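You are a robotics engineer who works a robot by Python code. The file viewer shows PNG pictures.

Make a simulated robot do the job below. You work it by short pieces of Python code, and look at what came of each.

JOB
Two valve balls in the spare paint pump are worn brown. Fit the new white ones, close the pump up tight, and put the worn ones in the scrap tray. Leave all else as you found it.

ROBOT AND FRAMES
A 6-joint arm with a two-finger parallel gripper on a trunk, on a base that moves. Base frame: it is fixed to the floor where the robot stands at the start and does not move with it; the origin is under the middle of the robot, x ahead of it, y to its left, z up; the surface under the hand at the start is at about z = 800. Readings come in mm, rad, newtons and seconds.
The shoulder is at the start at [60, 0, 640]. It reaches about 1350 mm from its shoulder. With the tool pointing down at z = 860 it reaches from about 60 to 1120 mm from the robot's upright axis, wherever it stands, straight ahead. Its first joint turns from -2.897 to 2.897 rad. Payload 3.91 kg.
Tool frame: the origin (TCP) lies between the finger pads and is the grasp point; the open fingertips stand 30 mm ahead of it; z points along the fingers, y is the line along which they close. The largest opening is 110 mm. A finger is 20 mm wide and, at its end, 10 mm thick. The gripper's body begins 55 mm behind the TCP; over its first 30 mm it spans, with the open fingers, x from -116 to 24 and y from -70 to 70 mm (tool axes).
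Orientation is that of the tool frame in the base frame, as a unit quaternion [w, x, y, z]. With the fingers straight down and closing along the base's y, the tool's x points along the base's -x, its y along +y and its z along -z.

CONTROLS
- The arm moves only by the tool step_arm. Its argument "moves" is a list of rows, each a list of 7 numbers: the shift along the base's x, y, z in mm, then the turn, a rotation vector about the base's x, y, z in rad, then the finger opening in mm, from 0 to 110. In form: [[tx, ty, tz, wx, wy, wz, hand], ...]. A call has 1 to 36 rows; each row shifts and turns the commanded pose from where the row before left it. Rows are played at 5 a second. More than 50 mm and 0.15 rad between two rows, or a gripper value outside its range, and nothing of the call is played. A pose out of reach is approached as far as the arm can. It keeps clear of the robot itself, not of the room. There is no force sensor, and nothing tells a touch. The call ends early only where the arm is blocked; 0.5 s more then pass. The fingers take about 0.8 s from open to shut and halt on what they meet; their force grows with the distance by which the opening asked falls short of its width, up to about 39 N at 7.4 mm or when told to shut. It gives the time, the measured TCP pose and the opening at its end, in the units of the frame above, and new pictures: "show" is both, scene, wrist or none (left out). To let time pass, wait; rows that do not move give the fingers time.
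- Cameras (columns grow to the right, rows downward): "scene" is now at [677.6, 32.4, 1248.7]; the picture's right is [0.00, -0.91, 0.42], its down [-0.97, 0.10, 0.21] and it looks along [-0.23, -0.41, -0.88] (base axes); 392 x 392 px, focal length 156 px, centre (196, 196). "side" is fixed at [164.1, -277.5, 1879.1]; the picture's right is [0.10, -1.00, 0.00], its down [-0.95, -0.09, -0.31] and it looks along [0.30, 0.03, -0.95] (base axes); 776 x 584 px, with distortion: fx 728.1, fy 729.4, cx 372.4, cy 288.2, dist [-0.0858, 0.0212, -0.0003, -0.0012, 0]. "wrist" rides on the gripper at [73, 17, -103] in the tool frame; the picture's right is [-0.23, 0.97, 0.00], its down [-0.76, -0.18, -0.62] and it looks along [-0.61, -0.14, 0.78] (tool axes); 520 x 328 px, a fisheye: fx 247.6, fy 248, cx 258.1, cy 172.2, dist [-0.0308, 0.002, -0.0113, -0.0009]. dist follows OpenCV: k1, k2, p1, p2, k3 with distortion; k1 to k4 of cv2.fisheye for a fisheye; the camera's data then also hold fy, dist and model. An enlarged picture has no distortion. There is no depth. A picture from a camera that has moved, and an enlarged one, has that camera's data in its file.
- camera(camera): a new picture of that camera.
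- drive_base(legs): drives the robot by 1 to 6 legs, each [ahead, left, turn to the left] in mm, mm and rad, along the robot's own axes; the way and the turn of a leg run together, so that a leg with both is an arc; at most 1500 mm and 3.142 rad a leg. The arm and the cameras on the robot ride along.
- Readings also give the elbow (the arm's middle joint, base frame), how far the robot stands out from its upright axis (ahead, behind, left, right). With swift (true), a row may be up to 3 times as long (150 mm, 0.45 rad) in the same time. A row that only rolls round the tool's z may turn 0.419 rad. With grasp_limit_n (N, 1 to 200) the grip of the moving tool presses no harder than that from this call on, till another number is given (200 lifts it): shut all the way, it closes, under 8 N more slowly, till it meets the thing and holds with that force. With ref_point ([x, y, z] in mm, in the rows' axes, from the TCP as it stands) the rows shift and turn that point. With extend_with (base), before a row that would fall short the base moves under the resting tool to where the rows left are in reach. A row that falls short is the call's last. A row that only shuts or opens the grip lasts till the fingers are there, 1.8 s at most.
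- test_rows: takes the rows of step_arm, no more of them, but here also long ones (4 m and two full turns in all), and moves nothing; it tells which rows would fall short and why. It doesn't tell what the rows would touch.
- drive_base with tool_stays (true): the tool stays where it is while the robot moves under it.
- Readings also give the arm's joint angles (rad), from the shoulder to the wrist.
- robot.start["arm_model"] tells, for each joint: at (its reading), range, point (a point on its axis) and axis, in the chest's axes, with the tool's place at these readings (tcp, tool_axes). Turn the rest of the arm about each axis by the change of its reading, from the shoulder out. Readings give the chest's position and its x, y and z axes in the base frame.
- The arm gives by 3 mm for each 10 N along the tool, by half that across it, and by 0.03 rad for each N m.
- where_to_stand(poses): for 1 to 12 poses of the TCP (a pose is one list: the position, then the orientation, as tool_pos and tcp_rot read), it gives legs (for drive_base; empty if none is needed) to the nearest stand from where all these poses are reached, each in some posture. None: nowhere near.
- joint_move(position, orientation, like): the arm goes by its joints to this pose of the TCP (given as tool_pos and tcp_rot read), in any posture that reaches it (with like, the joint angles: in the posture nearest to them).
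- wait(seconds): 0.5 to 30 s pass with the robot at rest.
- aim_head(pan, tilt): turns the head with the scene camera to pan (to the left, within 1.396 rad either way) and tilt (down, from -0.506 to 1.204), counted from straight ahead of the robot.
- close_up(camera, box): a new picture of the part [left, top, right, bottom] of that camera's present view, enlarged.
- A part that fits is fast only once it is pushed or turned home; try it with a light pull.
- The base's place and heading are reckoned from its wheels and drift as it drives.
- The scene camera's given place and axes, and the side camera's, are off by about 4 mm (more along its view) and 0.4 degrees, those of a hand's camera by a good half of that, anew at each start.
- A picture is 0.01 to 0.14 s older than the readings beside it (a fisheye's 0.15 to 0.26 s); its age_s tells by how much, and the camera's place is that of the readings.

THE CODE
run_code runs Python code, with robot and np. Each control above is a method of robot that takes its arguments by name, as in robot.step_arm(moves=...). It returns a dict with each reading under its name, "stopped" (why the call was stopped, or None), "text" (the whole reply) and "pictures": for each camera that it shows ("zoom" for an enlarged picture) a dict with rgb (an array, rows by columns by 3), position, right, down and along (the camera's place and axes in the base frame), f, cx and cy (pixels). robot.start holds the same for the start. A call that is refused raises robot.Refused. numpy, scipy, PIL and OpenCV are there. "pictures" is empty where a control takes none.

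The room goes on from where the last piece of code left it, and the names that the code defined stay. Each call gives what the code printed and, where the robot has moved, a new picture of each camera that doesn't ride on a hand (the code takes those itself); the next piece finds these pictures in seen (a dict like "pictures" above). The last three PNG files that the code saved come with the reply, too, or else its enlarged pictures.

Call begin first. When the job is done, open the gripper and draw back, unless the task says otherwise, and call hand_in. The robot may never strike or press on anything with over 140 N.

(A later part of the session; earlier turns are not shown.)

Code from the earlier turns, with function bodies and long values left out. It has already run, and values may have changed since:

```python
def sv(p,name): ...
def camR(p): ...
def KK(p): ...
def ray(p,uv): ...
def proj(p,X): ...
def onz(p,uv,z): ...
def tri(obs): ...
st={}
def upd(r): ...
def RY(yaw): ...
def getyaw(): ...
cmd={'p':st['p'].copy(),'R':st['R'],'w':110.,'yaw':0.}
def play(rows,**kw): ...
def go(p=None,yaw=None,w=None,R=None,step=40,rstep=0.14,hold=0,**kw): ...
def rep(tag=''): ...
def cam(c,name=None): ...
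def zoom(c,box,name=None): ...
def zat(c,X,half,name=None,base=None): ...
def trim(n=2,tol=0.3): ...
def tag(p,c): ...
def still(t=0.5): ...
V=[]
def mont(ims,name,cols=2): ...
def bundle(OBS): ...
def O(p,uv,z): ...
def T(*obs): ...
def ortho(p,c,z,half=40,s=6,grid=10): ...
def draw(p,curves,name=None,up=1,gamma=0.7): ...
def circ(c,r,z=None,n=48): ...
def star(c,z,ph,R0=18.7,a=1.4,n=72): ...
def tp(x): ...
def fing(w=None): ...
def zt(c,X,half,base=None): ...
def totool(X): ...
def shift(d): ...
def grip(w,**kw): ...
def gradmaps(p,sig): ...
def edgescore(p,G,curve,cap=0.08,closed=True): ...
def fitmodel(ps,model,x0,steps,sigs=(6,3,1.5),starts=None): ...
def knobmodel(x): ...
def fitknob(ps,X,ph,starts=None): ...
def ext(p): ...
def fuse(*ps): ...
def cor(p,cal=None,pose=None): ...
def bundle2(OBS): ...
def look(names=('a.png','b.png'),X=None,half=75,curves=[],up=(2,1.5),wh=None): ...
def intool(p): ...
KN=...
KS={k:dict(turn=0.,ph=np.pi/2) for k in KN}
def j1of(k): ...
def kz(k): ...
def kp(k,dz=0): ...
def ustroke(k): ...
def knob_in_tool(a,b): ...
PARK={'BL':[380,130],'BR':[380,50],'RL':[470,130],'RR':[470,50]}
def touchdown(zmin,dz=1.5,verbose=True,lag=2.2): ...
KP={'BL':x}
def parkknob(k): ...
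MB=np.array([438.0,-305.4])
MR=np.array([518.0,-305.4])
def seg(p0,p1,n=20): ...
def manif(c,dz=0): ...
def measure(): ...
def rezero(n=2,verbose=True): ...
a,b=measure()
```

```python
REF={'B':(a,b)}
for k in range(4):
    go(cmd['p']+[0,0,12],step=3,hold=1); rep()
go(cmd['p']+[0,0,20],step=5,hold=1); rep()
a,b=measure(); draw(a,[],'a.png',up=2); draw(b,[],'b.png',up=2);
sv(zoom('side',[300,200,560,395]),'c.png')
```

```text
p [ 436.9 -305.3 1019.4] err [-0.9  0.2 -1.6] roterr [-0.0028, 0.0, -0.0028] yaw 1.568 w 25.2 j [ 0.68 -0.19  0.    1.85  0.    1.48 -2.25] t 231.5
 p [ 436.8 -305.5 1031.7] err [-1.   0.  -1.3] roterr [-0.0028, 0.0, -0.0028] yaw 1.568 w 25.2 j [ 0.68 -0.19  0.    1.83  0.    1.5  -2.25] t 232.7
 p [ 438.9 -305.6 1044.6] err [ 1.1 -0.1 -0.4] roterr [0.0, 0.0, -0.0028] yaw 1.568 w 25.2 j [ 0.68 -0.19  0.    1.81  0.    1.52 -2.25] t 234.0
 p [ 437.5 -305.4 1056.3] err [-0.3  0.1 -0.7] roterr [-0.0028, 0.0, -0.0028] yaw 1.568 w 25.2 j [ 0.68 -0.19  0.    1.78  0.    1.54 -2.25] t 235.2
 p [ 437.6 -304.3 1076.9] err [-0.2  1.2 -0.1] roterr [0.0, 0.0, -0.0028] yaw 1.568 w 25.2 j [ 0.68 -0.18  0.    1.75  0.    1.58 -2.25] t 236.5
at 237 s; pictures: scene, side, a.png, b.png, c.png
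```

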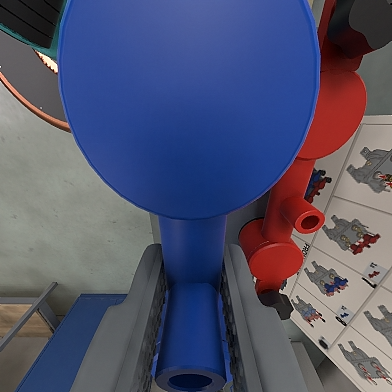

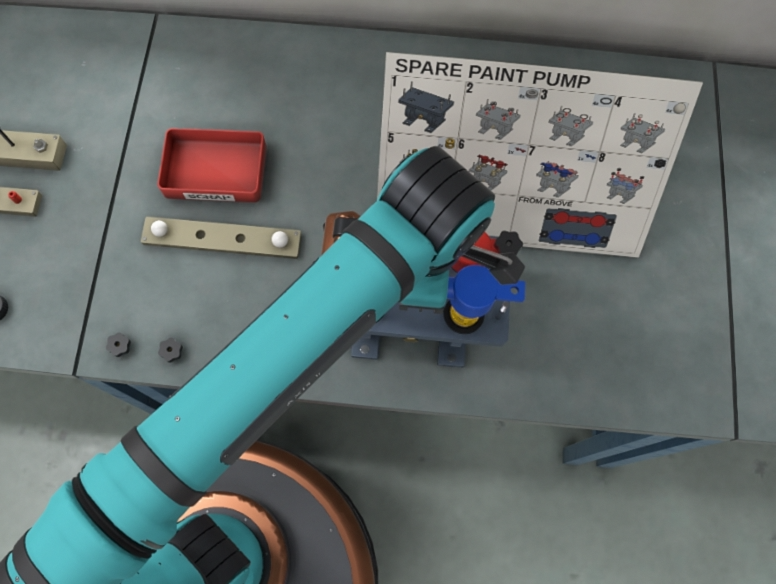

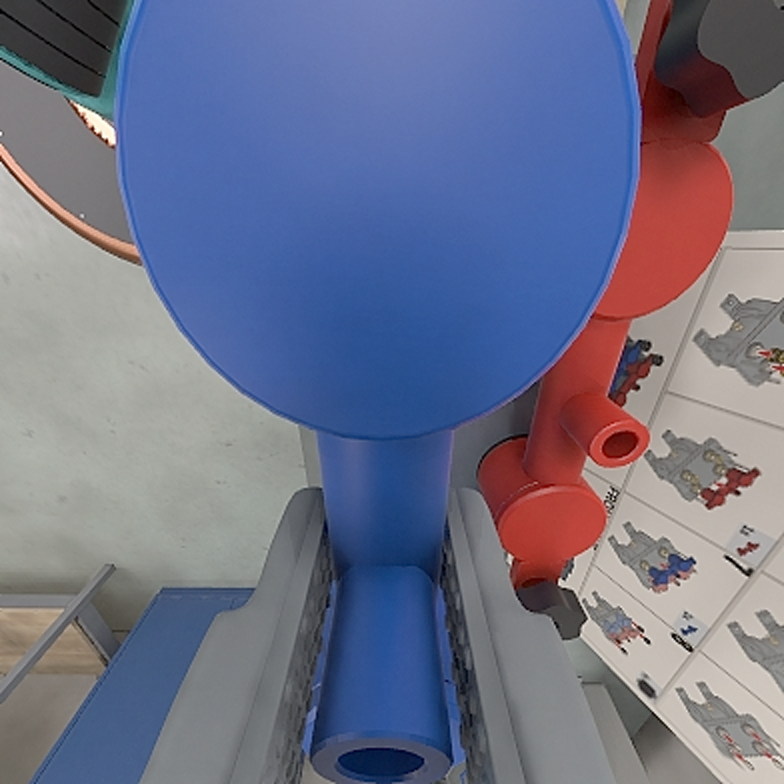

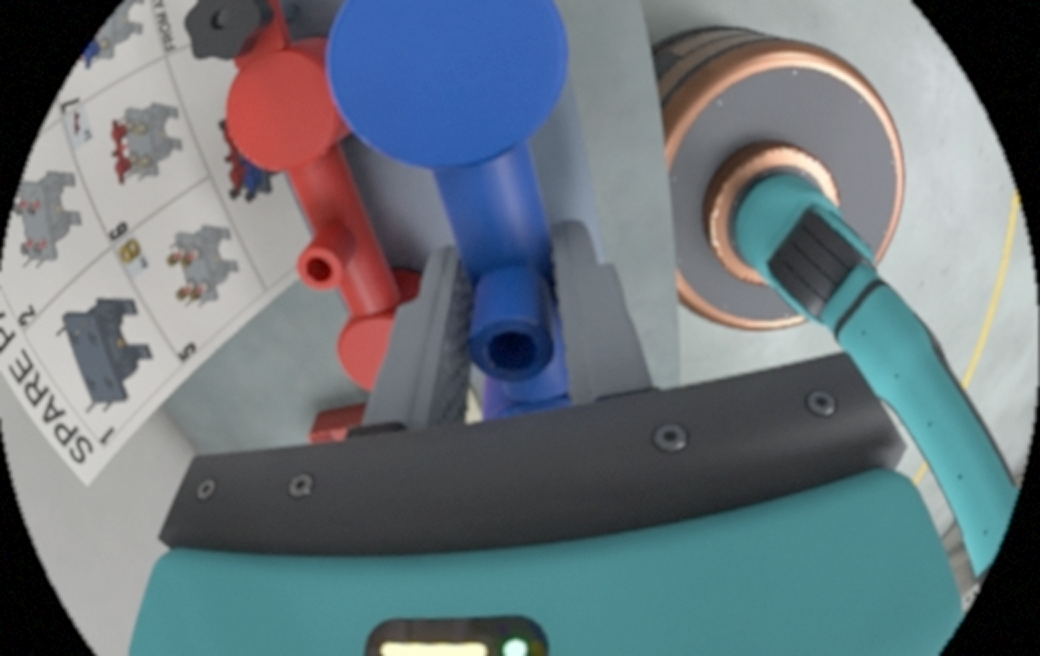

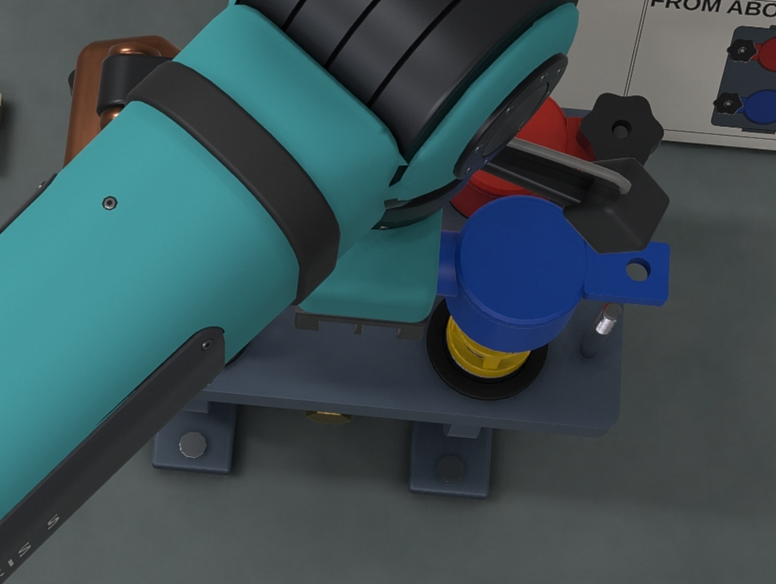

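```python
MP={'B':np.array([885.,20]),'R':np.array([810.,20])}
go([437.8,-305.5,1110],step=15); go([437.8,20,1110],step=30); go([*MP['B'],1000],step=30); go([*MP['B'],875],step=25); rep()
a,b=measure(); draw(b,[],'b.png',up=2)
sv(zoom('side',[300,200,540,380]),'c.png')
```

```text
p [882.8  18.8 872.8] err [-2.2 -1.2 -2.2] roterr [-0.0028, 0.0, -0.0028] yaw 1.568 w 25.2 j [-0.02  0.4   0.    1.41 -0.    1.32 -1.54] t 246.9
at 247 s; pictures: scene, side, b.png, c.png
```

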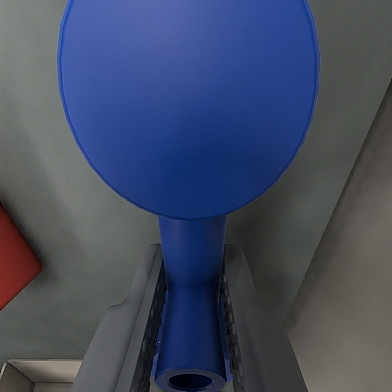

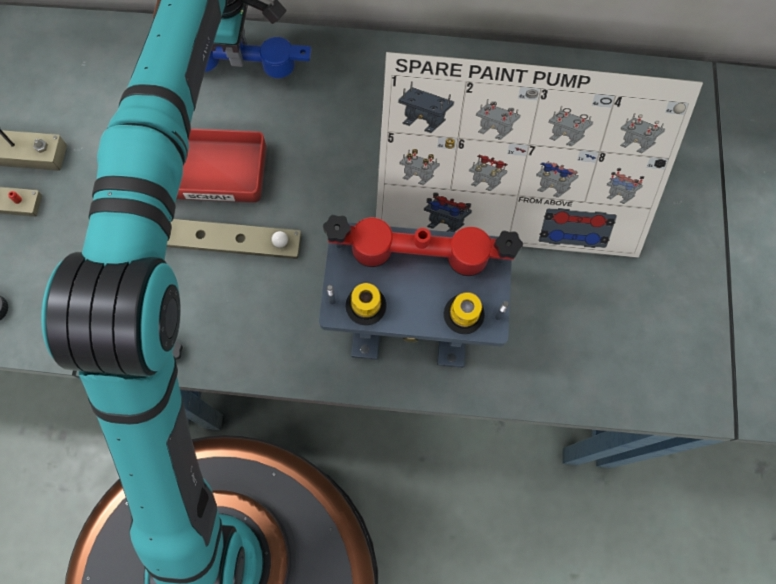

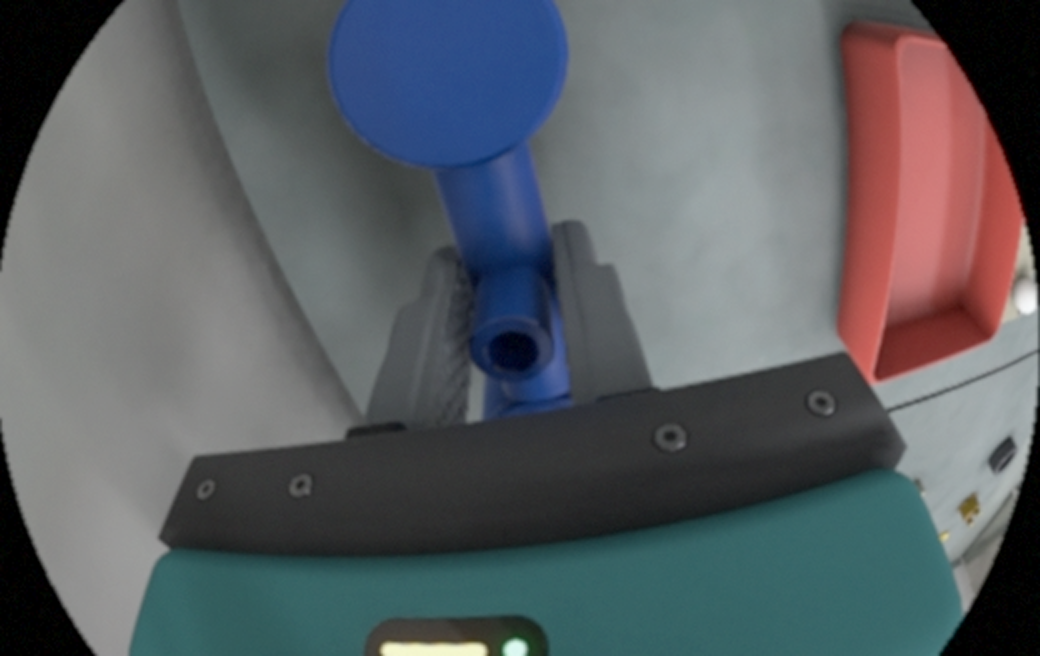

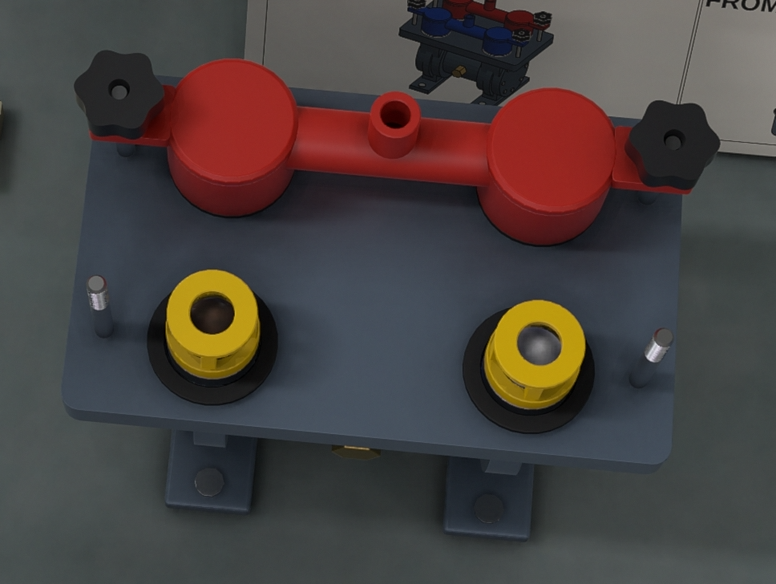

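```python
go([*MP['B'],858],step=10); c=touchdown(840,lag=1.5); zc=st['p'][2]; rep()
if c:
    go([*MP['B'],zc+0.3],hold=1); a,b=measure(); MREL={'B':a['pose']}; print(a['pose'][0])
    grip(46); go([*MP['B'],905],step=12)
    a,b=measure(); draw(a,manif(MREL['B'][0],-154),'a.png',up=2); draw(b,manif(MREL['B'][0],-154),'b.png',up=2)
```

```text
contact [(np.float64(856.5), np.float64(853.8)), (np.float64(855.0), np.float64(853.6)), (np.float64(853.5), np.float64(852.1)), (np.float64(852.0), np.float64(850.6)), (np.float64(850.5), np.float64(848.6)), (np.float64(849.0), np.float64(849.1)), (np.float64(847.5), np.float64(849.1))]
 p [883.3  20.3 849.1] err [-1.7  0.3  1.6] roterr [-0.0028, -0.0028, -0.0028] yaw 1.568 w 25.2 j [-0.02  0.41  0.    1.44 -0.    1.28 -1.54] t 252.4
[883.55  19.82 848.68]
at 256 s; pictures: scene, side, a.png, b.png
```

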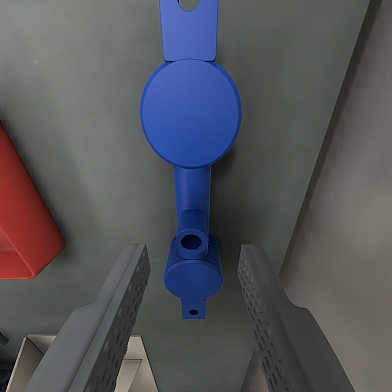

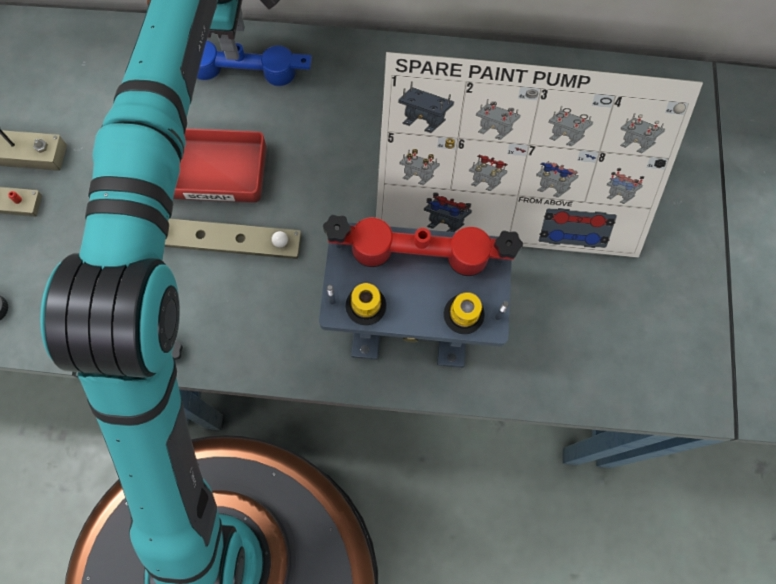

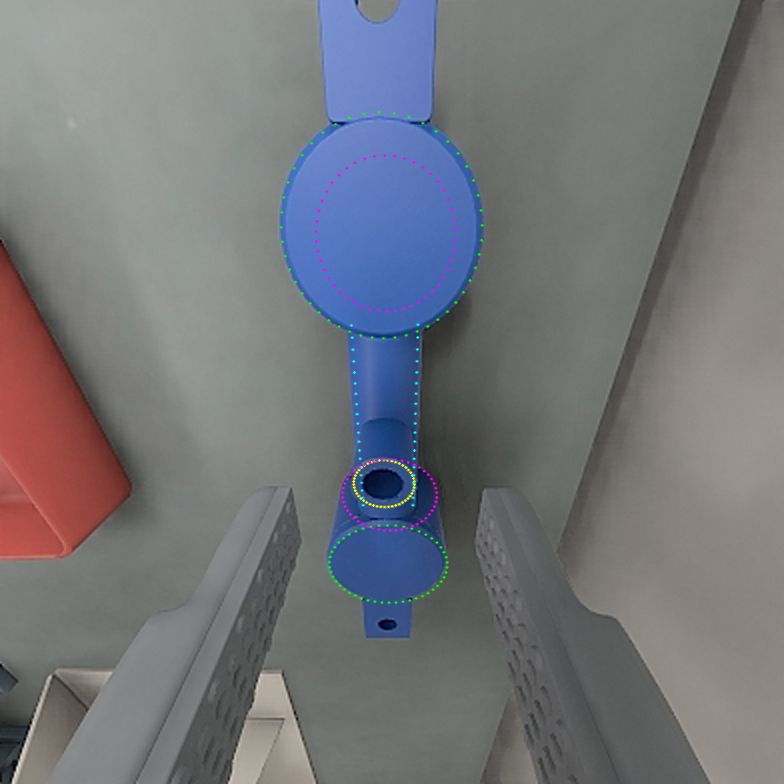

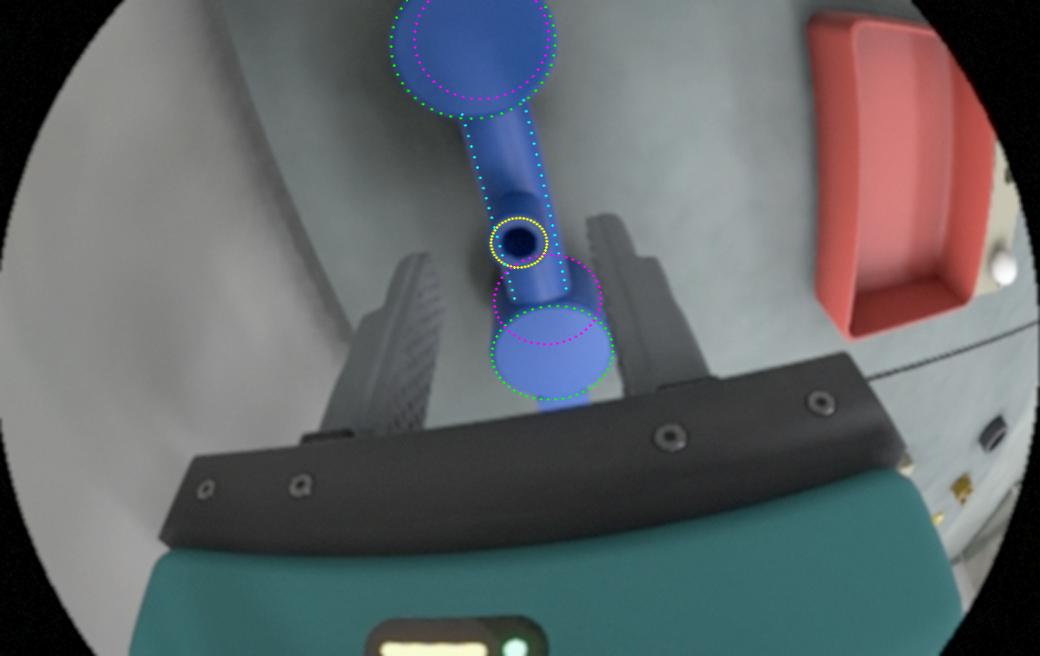

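```python
go([*MP['B'],1090]); go([518,20,1090],yaw=0)
def takeknob(k):
    go([*KN[k][:2],1090],yaw=-np.pi*5/6,w=46); go([*KN[k][:2],1050]); rezero(2)
    a,b=look(None,X=KN[k]); x,s=fitknob([a,b],KN[k],np.pi/2,starts=[[0,0,0,d] for d in (-7,0,7)]); print(k,x,s)
    draw(a,[star(x,x[2],x[3],16.85,1.15)],'c.png',up=1.5)
    assert np.linalg.norm(x[:3]-KN[k])<2.5
    KS[k]['ph']=x[3]; KS[k]['x0']=x
    go(kp(k),w=46,step=10)
    for i in range(8):
        res=ustroke(k)
        if res: break
    print(res)
    if res=='free?':
        go(cmd['p']+[0,0,20],step=4); rep()
    F1,F2=look(half=60,up=(1.5,1)); print(knob_in_tool(F1,F2))
takeknob('RL')
```

```text
rezero [ 1.47 -0.9   1.78] [-0.0081, -0.0016, -0.0037]
RL [ 518.11 -194.9  1014.81    1.57] 0.5043214045875652
RL turns 0.75 w 34.9 34.9 z 1031.7 1031.9 1031.9 nominal 1032.2 xy [ 518.8 -196.1] t 276.2
RL turns 1.58 w 34.8 34.8 z 1033.0 1033.1 1033.1 nominal 1033.3 xy [ 518.4 -195.9] t 286.3
RL turns 2.42 w 34.8 34.8 z 1032.7 1033.4 1033.4 nominal 1034.3 xy [ 517.5 -195.1] t 296.9
RL turns 3.25 w 35.1 35.1 z 1033.7 1036.0 1036.0 nominal 1035.4 xy [ 517.9 -194.2] t 306.8
RL turns 4.08 w 34.8 34.8 z 1036.5 1037.9 1040.7 nominal 1036.4 xy [ 517.4 -195.6] t 317.2
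RL turns 4.92 w 34.8 34.8 z 1037.9 1037.9 1042.8 nominal 1037.4 xy [ 518.4 -193.6] t 327.4
free?
 p [ 517.9 -195.5 1062.9] err [-0.1  -0.1   1.46] roterr [-0.0017, 0.001, -0.0045] yaw 2.078 w 34.8 j [ 0.4  -0.17  0.    1.76 -0.    1.55 -2.48] t 328.7
(array([ 0.87,  0.12, 17.78,  0.01]), np.float64(0.5965924764223215))
at 329 s; pictures: scene, side, c.png, a.png, b.png
```

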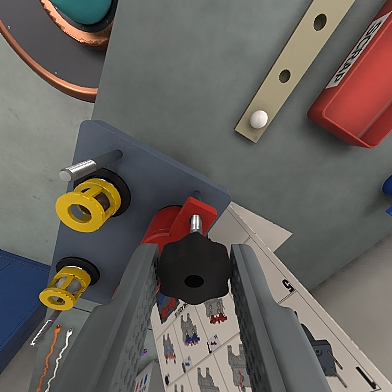

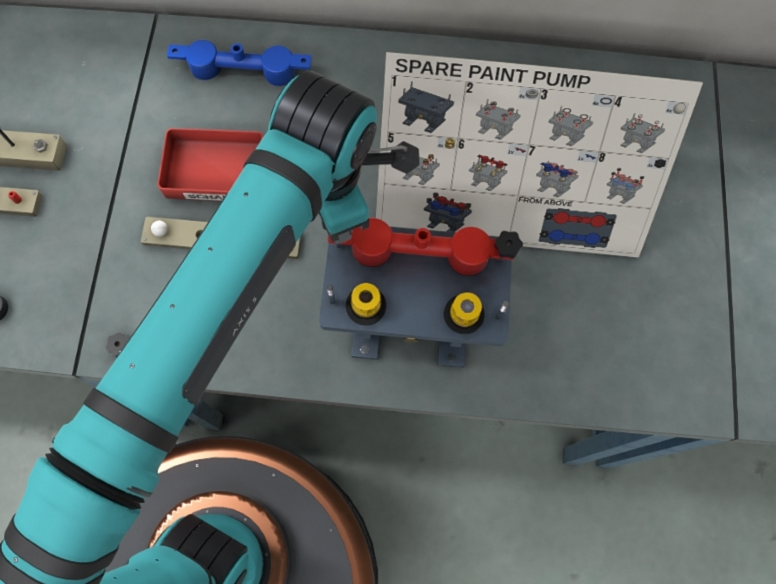

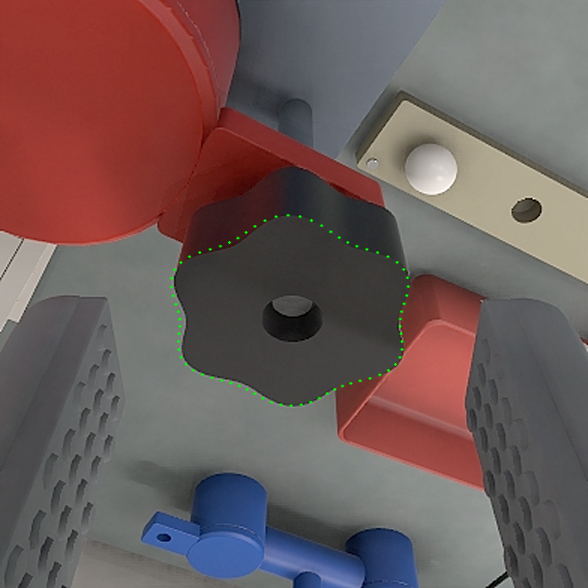

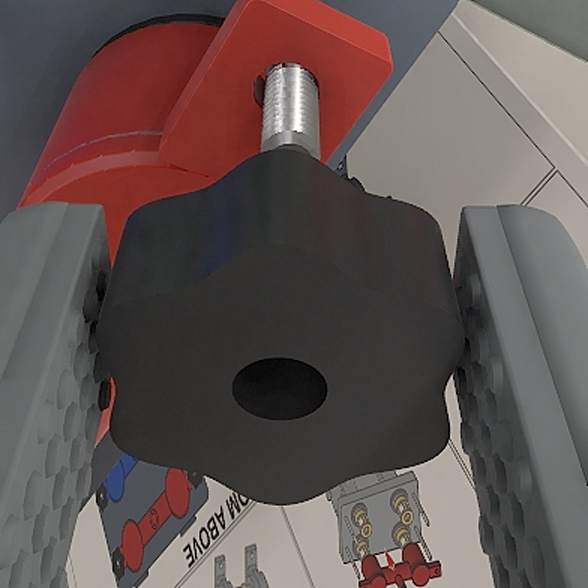

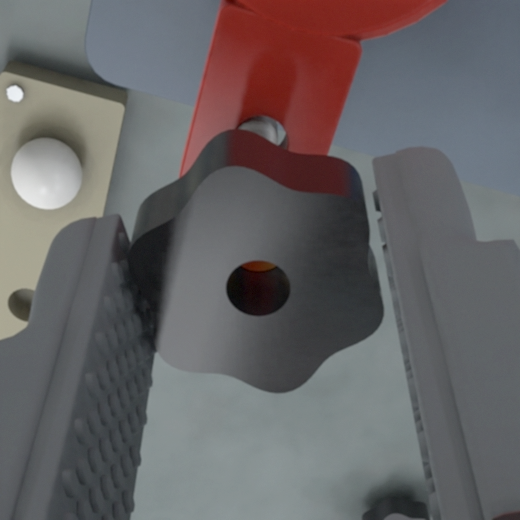

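```python
parkknob('RL')
takeknob('RR')
```

```text
contact True 836.3
RL [469.13 130.63 819.51  -0.02] 0.5187760385661405
rezero [ 1.59 -0.1  -0.53] [-0.0001, 0.0028, -0.0029]
RR [ 517.95 -415.55 1014.96    1.58] 0.5237948862920967
RR turns 0.69 w 34.6 34.6 z 1031.3 1032.5 1032.5 nominal 1032.2 xy [ 518. -417.] t 358.7
RR turns 1.53 w 35.0 35.0 z 1030.8 1032.9 1032.9 nominal 1033.2 xy [ 517.3 -416.8] t 369.0
RR turns 2.36 w 34.8 34.8 z 1033.8 1034.6 1034.6 nominal 1034.3 xy [ 518.9 -416.9] t 379.2
RR turns 3.19 w 34.7 34.7 z 1033.3 1034.4 1034.4 nominal 1035.3 xy [ 518.4 -416.3] t 389.5
RR turns 4.03 w 34.8 34.8 z 1034.3 1035.0 1037.6 nominal 1036.3 xy [ 519.5 -415.6] t 399.9
RR turns 4.86 w 34.8 34.8 z 1035.3 1035.8 1039.2 nominal 1037.4 xy [ 518.9 -416. ] t 409.9
free?
 p [ 518.9 -415.1 1061.2] err [ 0.9   0.3  -0.18] roterr [-0.0015, 0.0013, 0.0028] yaw 1.752 w 34.8 j [ 0.74  0.04  0.    1.55  0.    1.55 -2.48] t 411.3
(array([-0.71,  0.28, 15.89, -0.01]), np.float64(0.6091379846395175))
at 412 s; pictures: scene, side, c.png, a.png, b.png
```

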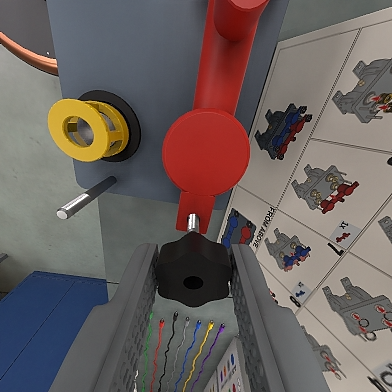

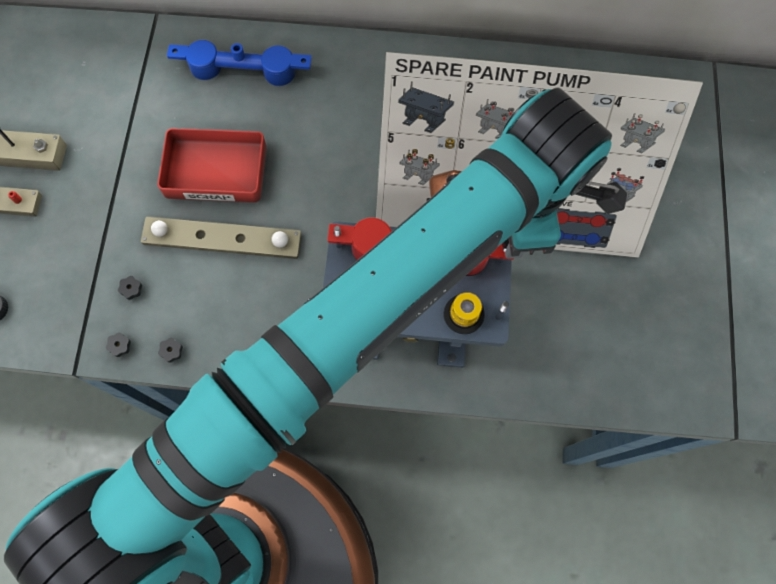

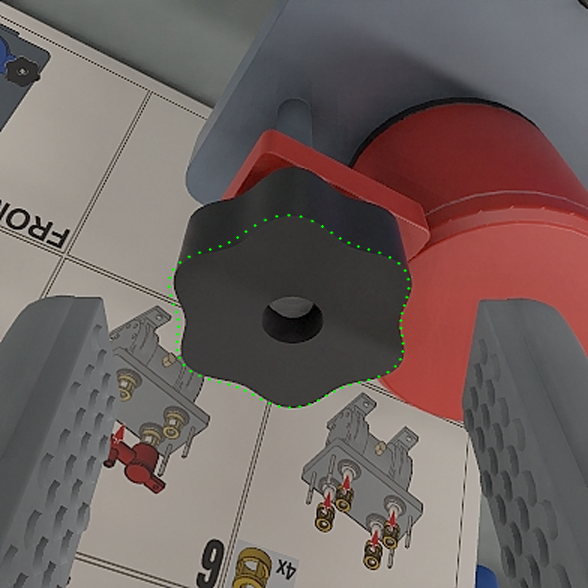

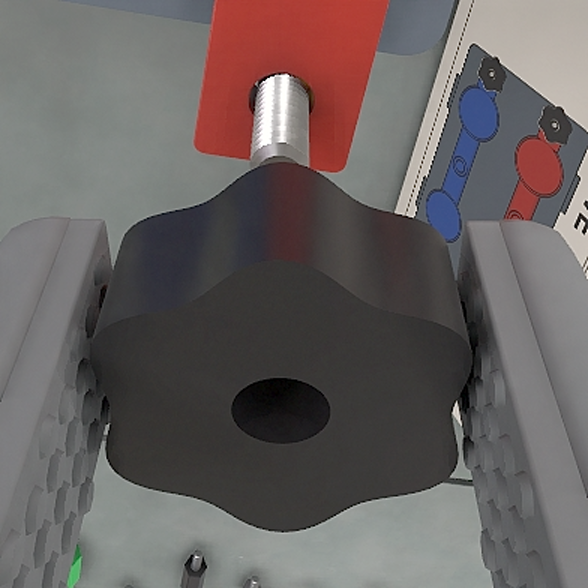

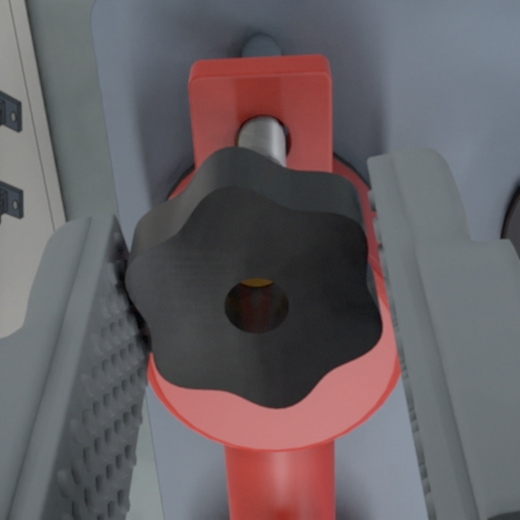

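```python
parkknob('RR')
go([*MR,1090],yaw=np.pi/2,w=46); go([*MR,1050]); rezero(3)
a,b=look(None,X=np.array([*MR,990]),half=90); draw(a,manif(MR),'a.png',up=2)
xp,s=fitmodel([a,b],lambda x:[(circ(x,9.6),0.5),(circ(x,6),0.5)],[*MR,1013.5],[1,1,1]); print('port',xp,s)
go([*MR,1003],step=12,hold=1); a,b=measure(); print(a['pose'][0])
grip(0); still(); rep('grip'); a,b=measure(); REF['R0']=(a,b); print(a['pose'][0])
go(cmd['p']+[0,0,6],step=2,hold=1); rep(); REF['R']=measure()
for k in range(4):
    go(cmd['p']+[0,0,12],step=3,hold=1); rep()
    assert abs(st['p'][2]-cmd['p'][2])<4.5
go(cmd['p']+[0,0,20],step=5,hold=1); rep()
a,b=measure(); draw(b,[],'b.png',up=2);
```

```text
contact True 834.9
RR [471.83  50.83 819.47  -0.  ] 0.5209257186760097
rezero [-1.02  0.07  0.47] [-0.0009, -0.007, -0.002]
port [ 517.95 -305.19 1014.92] 0.5932990499484712
[ 518.35 -304.76 1002.59]
grip p [ 518.2 -306.3 1002.1] err [ 0.2 -0.9 -0.9] roterr [0.0028, -0.0, 0.0028] yaw 1.574 w 25.0 j [ 0.59 -0.08  0.    1.78  0.    1.44 -2.16] t 437.6
[ 517.77 -306.13 1002.38]
 p [ 518.7 -304.3 1008. ] err [ 0.7  1.1 -1. ] roterr [0.0042, -0.0014, 0.0028] yaw 1.574 w 25.0 j [ 0.59 -0.08  0.    1.77  0.    1.45 -2.16] t 439.1
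 p [ 517.2 -306.  1020.2] err [-0.8 -0.6 -0.8] roterr [0.0042, -0.0014, 0.0028] yaw 1.574 w 25.0 j [ 0.59 -0.08  0.    1.75  0.    1.47 -2.16] t 440.7
 p [ 516.9 -304.2 1031.4] err [-1.1  1.2 -1.6] roterr [0.0042, -0.0014, 0.0028] yaw 1.574 w 25.0 j [ 0.59 -0.08  0.    1.73  0.    1.49 -2.16] t 441.9
 p [ 518.9 -304.3 1044.3] err [ 0.9  1.1 -0.7] roterr [0.0042, -0.0014, 0.0028] yaw 1.574 w 25.0 j [ 0.59 -0.08  0.    1.71  0.    1.51 -2.16] t 443.1
 p [ 518.7 -306.9 1054.8] err [ 0.7 -1.5 -2.2] roterr [0.0042, -0.0014, 0.0028] yaw 1.574 w 25.0 j [ 0.59 -0.08  0.    1.68  0.    1.54 -2.16] t 444.3
 p [ 518.2 -304.9 1076.2] err [ 0.2  0.5 -0.8] roterr [0.0042, -0.0014, 0.0028] yaw 1.574 w 25.0 j [ 0.59 -0.08  0.    1.64  0.    1.57 -2.16] t 445.6
at 446 s; pictures: scene, side, c.png, a.png, b.png
```

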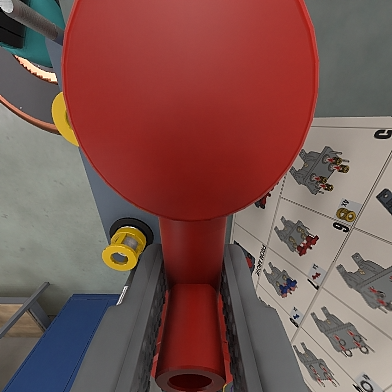

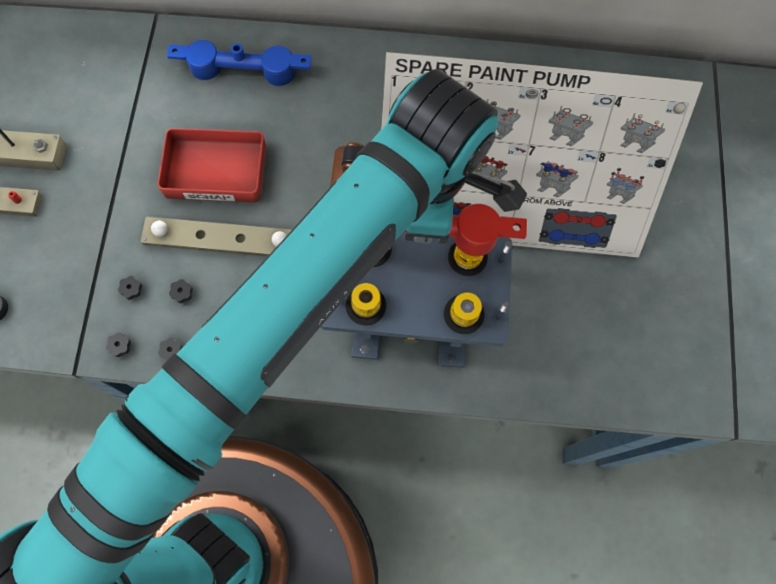

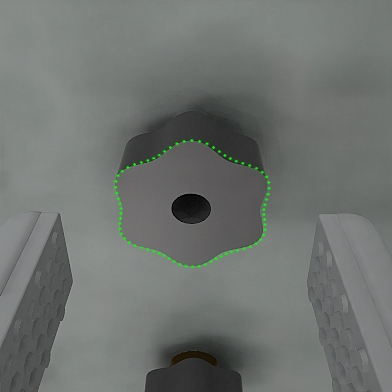

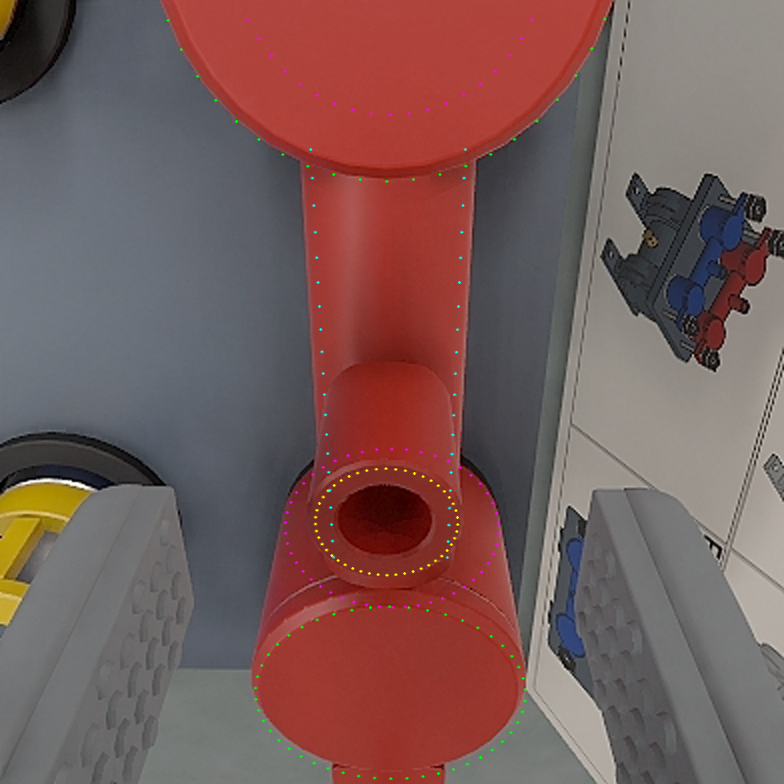

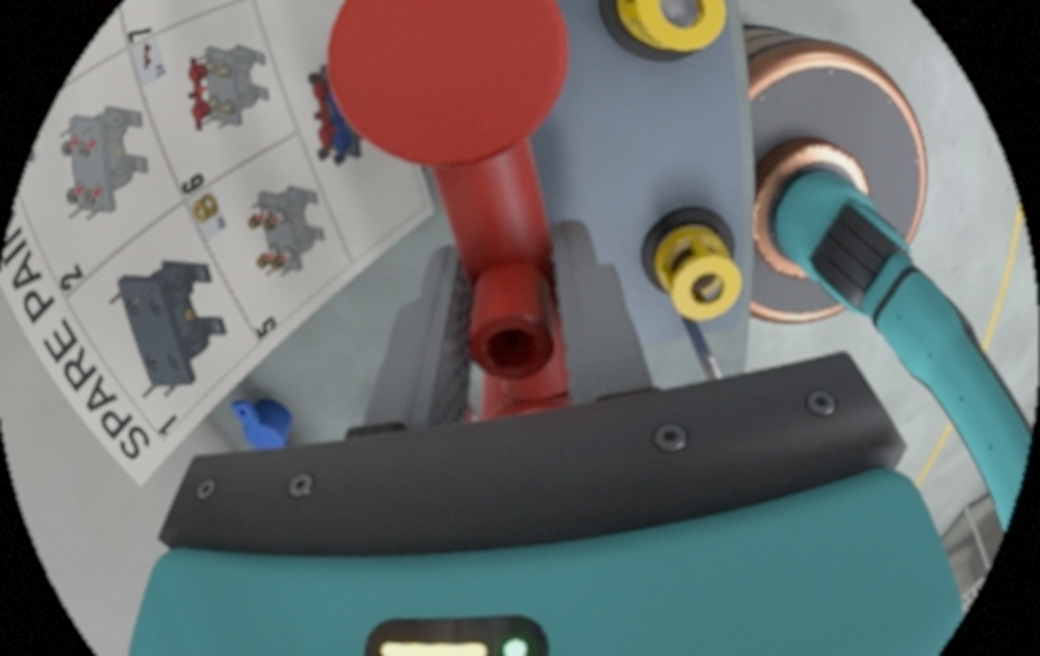

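```python
go([*MR,1110],step=15); go([518,20,1110],step=30); go([*MP['R'],1000],step=30); go([*MP['R'],875],step=25); rep()
a,b=measure(); draw(b,[],'b.png',up=2)
sv(zoom('side',[310,205,530,370]),'c.png')
```

```text
p [811.4  19.5 873.3] err [ 1.4 -0.5 -1.7] roterr [0.0014, -0.0042, 0.0028] yaw 1.574 w 25.0 j [-0.02  0.28  0.    1.58  0.    1.27 -1.55] t 454.9
at 455 s; pictures: scene, side, b.png, c.png
```

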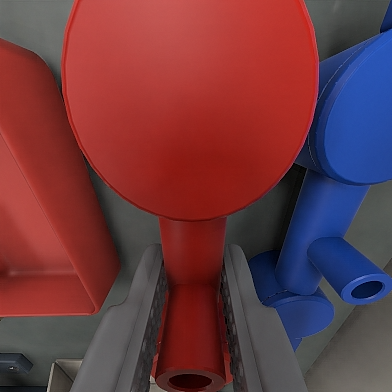

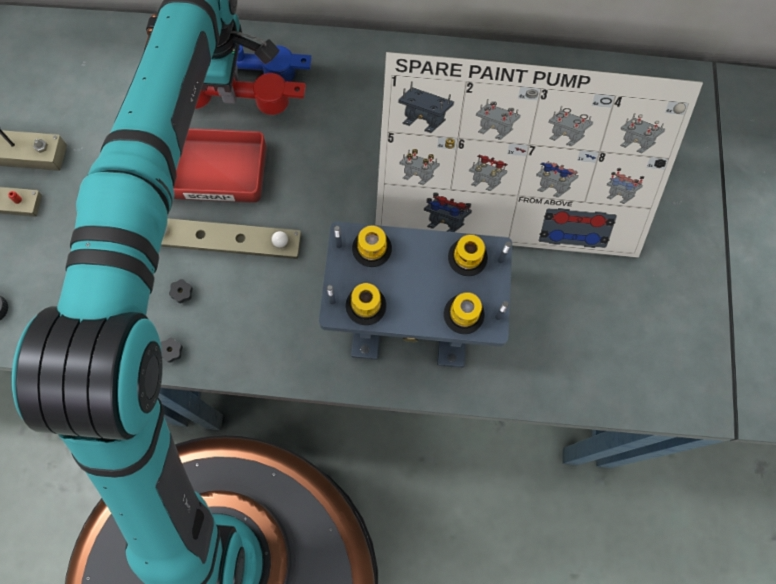

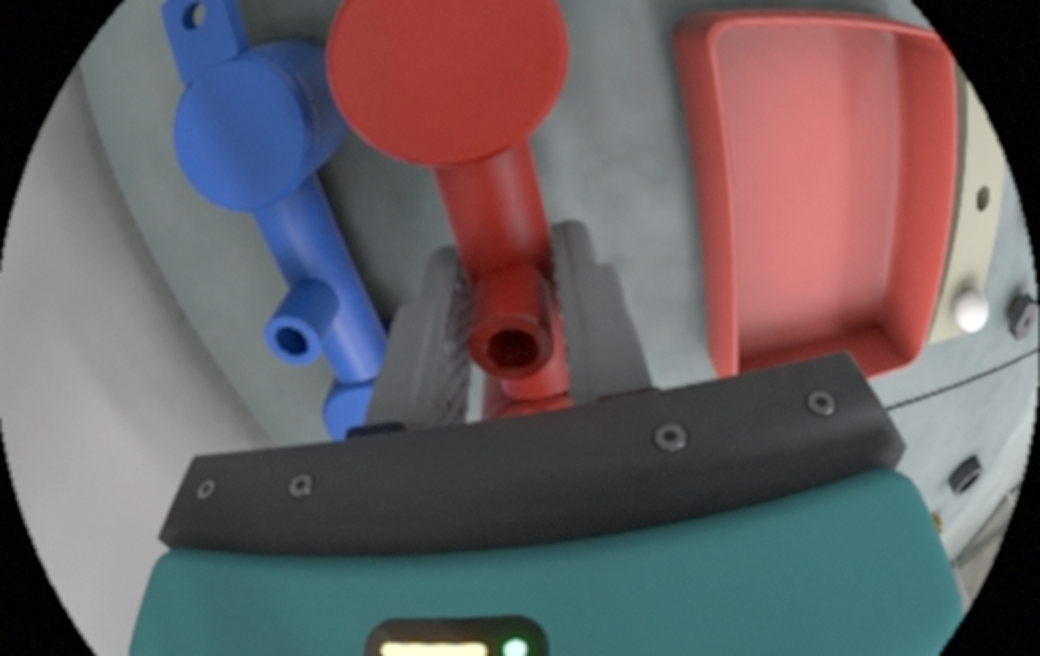

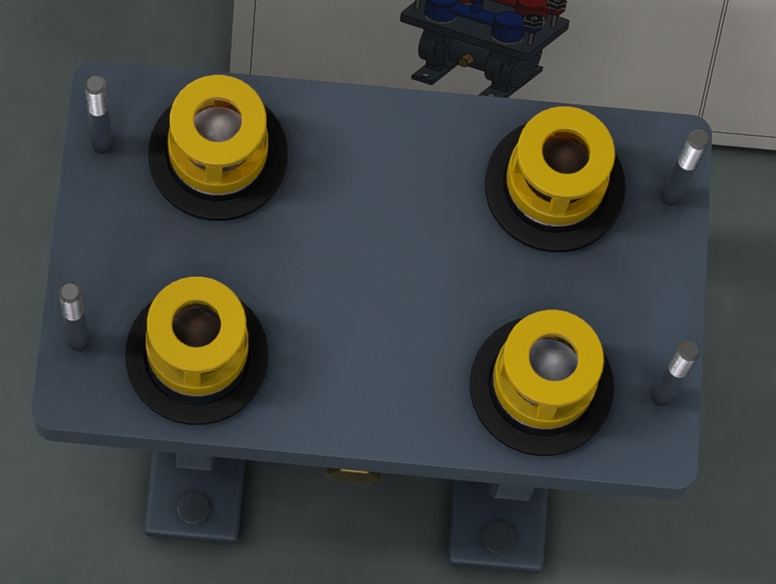

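```python
go([*MP['R'],857],step=10); c=touchdown(840,lag=1.5); zc=st['p'][2]; rep()
assert c
go([*MP['R'],zc+0.3],hold=1); a,b=measure(); MREL['R']=a['pose']; print(a['pose'][0])
grip(46); go([*MP['R'],905],step=12)
go([*MP['R'],1080]); go([518,20,1080])
VS={'BL':np.array([438.0,-240.4]),'RL':np.array([518.0,-240.4]),'BR':np.array([438.0,-370.4]),'RR':np.array([518.0,-370.4])}
go([*VS['BL'],1080],w=56); go([*VS['BL'],1040]); rezero(2)
a,b=look(X=np.array([*VS['BL'],975]),half=55,up=(2.5,2)); CG0=(a,b)
```

```text
contact [(np.float64(855.5), np.float64(854.7)), (np.float64(854.0), np.float64(853.5)), (np.float64(852.5), np.float64(851.8)), (np.float64(851.0), np.float64(851.2)), (np.float64(849.5), np.float64(848.9)), (np.float64(848.0), np.float64(848.8)), (np.float64(846.5), np.float64(848.8))]
 p [809.3  19.8 848.8] err [-0.7 -0.2  2.3] roterr [0.0028, -0.0028, 0.0028] yaw 1.574 w 25.0 j [-0.03  0.29  0.    1.62  0.    1.23 -1.55] t 459.7
[809.88  19.82 848.76]
rezero [-0.47 -2.81  0.68] [-0.0029, 0.001, -0.0025]
at 473 s; pictures: scene, side, a.png, b.png
```

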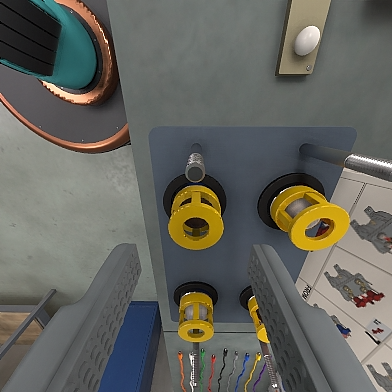

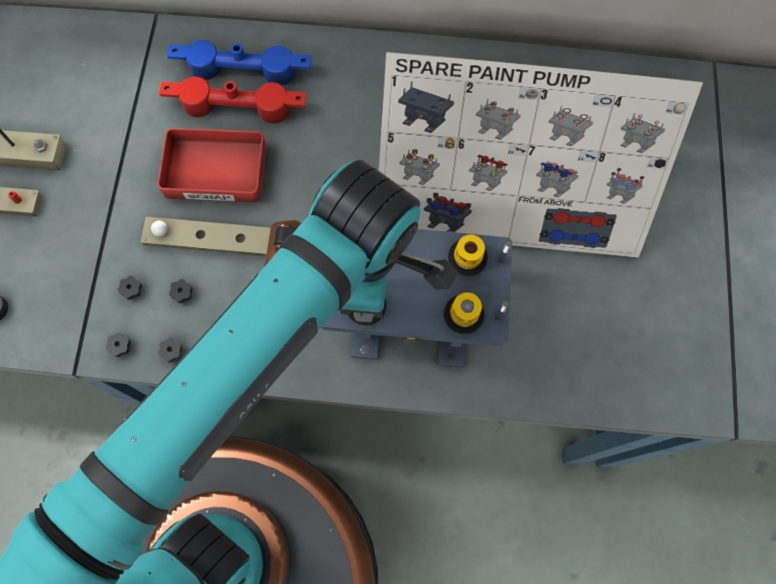

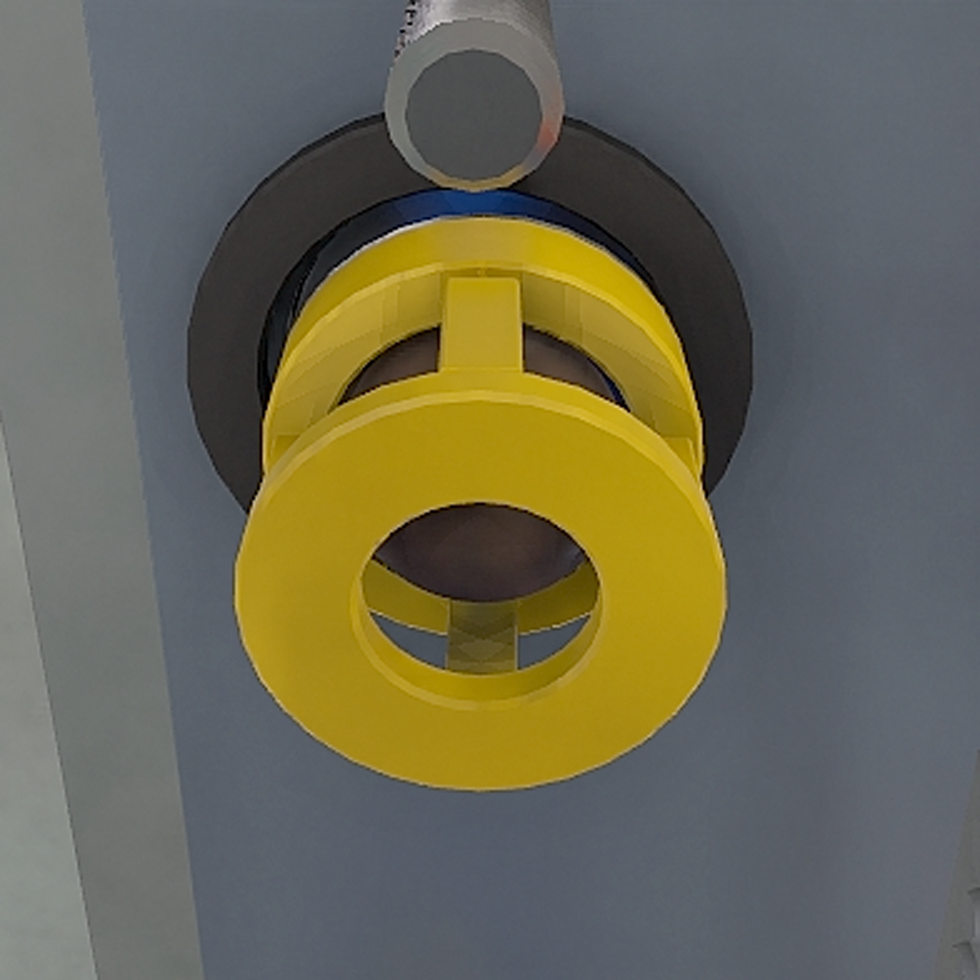

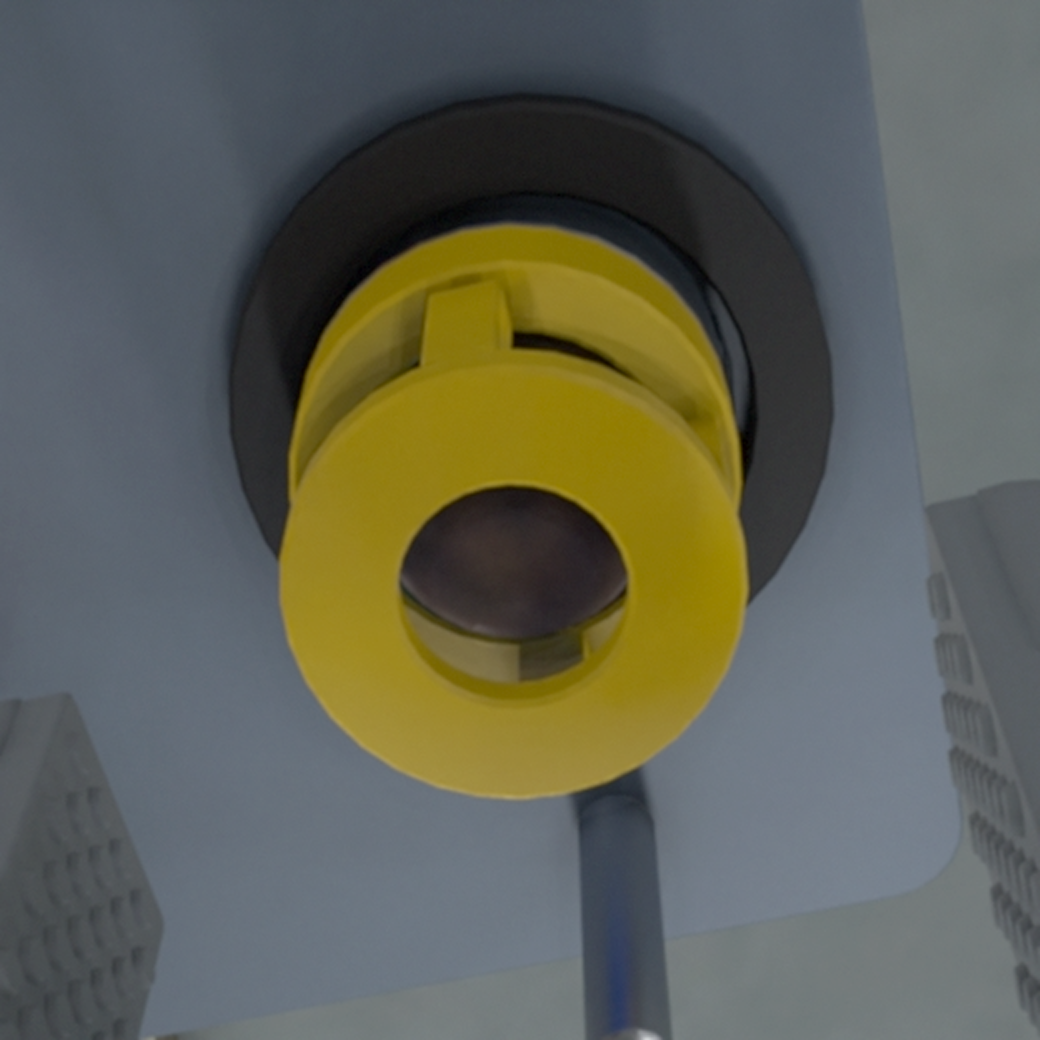

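```python
X,e=T((a,(478/2.5,606/2.5)),(b,(514/2,596/2))); print(X,e)
xc,s=fitmodel([a,b],lambda x:[(circ(x,x[3],n=64),0.5),(circ(x,x[4]),0.5)],[*X,17,9],[1,1,1,1,1]); print('cage top',xc,s)
xg,s=fitmodel([a,b],lambda x:[(circ(x,x[3],n=96),1)],[*xc[:2],953,27],[1,1,1,1]); print('gasket',xg,s)
def hit_cyl(p,uv,c,r):
    o,d=ray(cor(p),uv); oc=o[:2]-c[:2]; A=d[:2]@d[:2];B=2*oc@d[:2];C=oc@oc-r*r; t=(-B-np.sqrt(B*B-4*A*C))/2/A; return o+t*d
for R_ in (17.5,18,18.5):
    print(R_,[round(hit_cyl(a,np.array(uv)/2.5,xc,R_)[2],1) for uv in [(478,370),(478,263),(478,217),(478,189)]],[round(hit_cyl(b,np.array(uv)/2,xc,R_)[2],1) for uv in [(515,350),(515,262),(515,224),(515,193)]])
cv=[circ(xc,xc[3]),circ(xc,xc[4]),circ(xg,xg[3]),circ(xc,18,957),circ(xc,18,964)]
draw(a,cv,'a.png',up=2);draw(b,cv,'b.png',up=1.5);
sv(zoom('side',[400,130,470,200]),'c.png')
```

```text
[ 437.83 -240.66  987.08] [0.22 0.22]
cage top [ 437.93 -240.62  985.72   18.5     8.43] 0.678713991010278
gasket [ 436.63 -240.45  951.35   27.25] 0.5323407453355637
17.5 [np.float64(983.1), np.float64(964.2), np.float64(953.9), np.float64(946.7)] [np.float64(982.7), np.float64(963.0), np.float64(953.2), np.float64(944.6)]
18 [np.float64(984.1), np.float64(965.3), np.float64(955.1), np.float64(948.1)] [np.float64(984.1), np.float64(964.5), np.float64(954.8), np.float64(946.3)]
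18.5 [np.float64(985.0), np.float64(966.5), np.float64(956.4), np.float64(949.4)] [np.float64(985.5), np.float64(966.1), np.float64(956.5), np.float64(948.0)]
at 473 s; pictures: a.png, b.png, c.png
```

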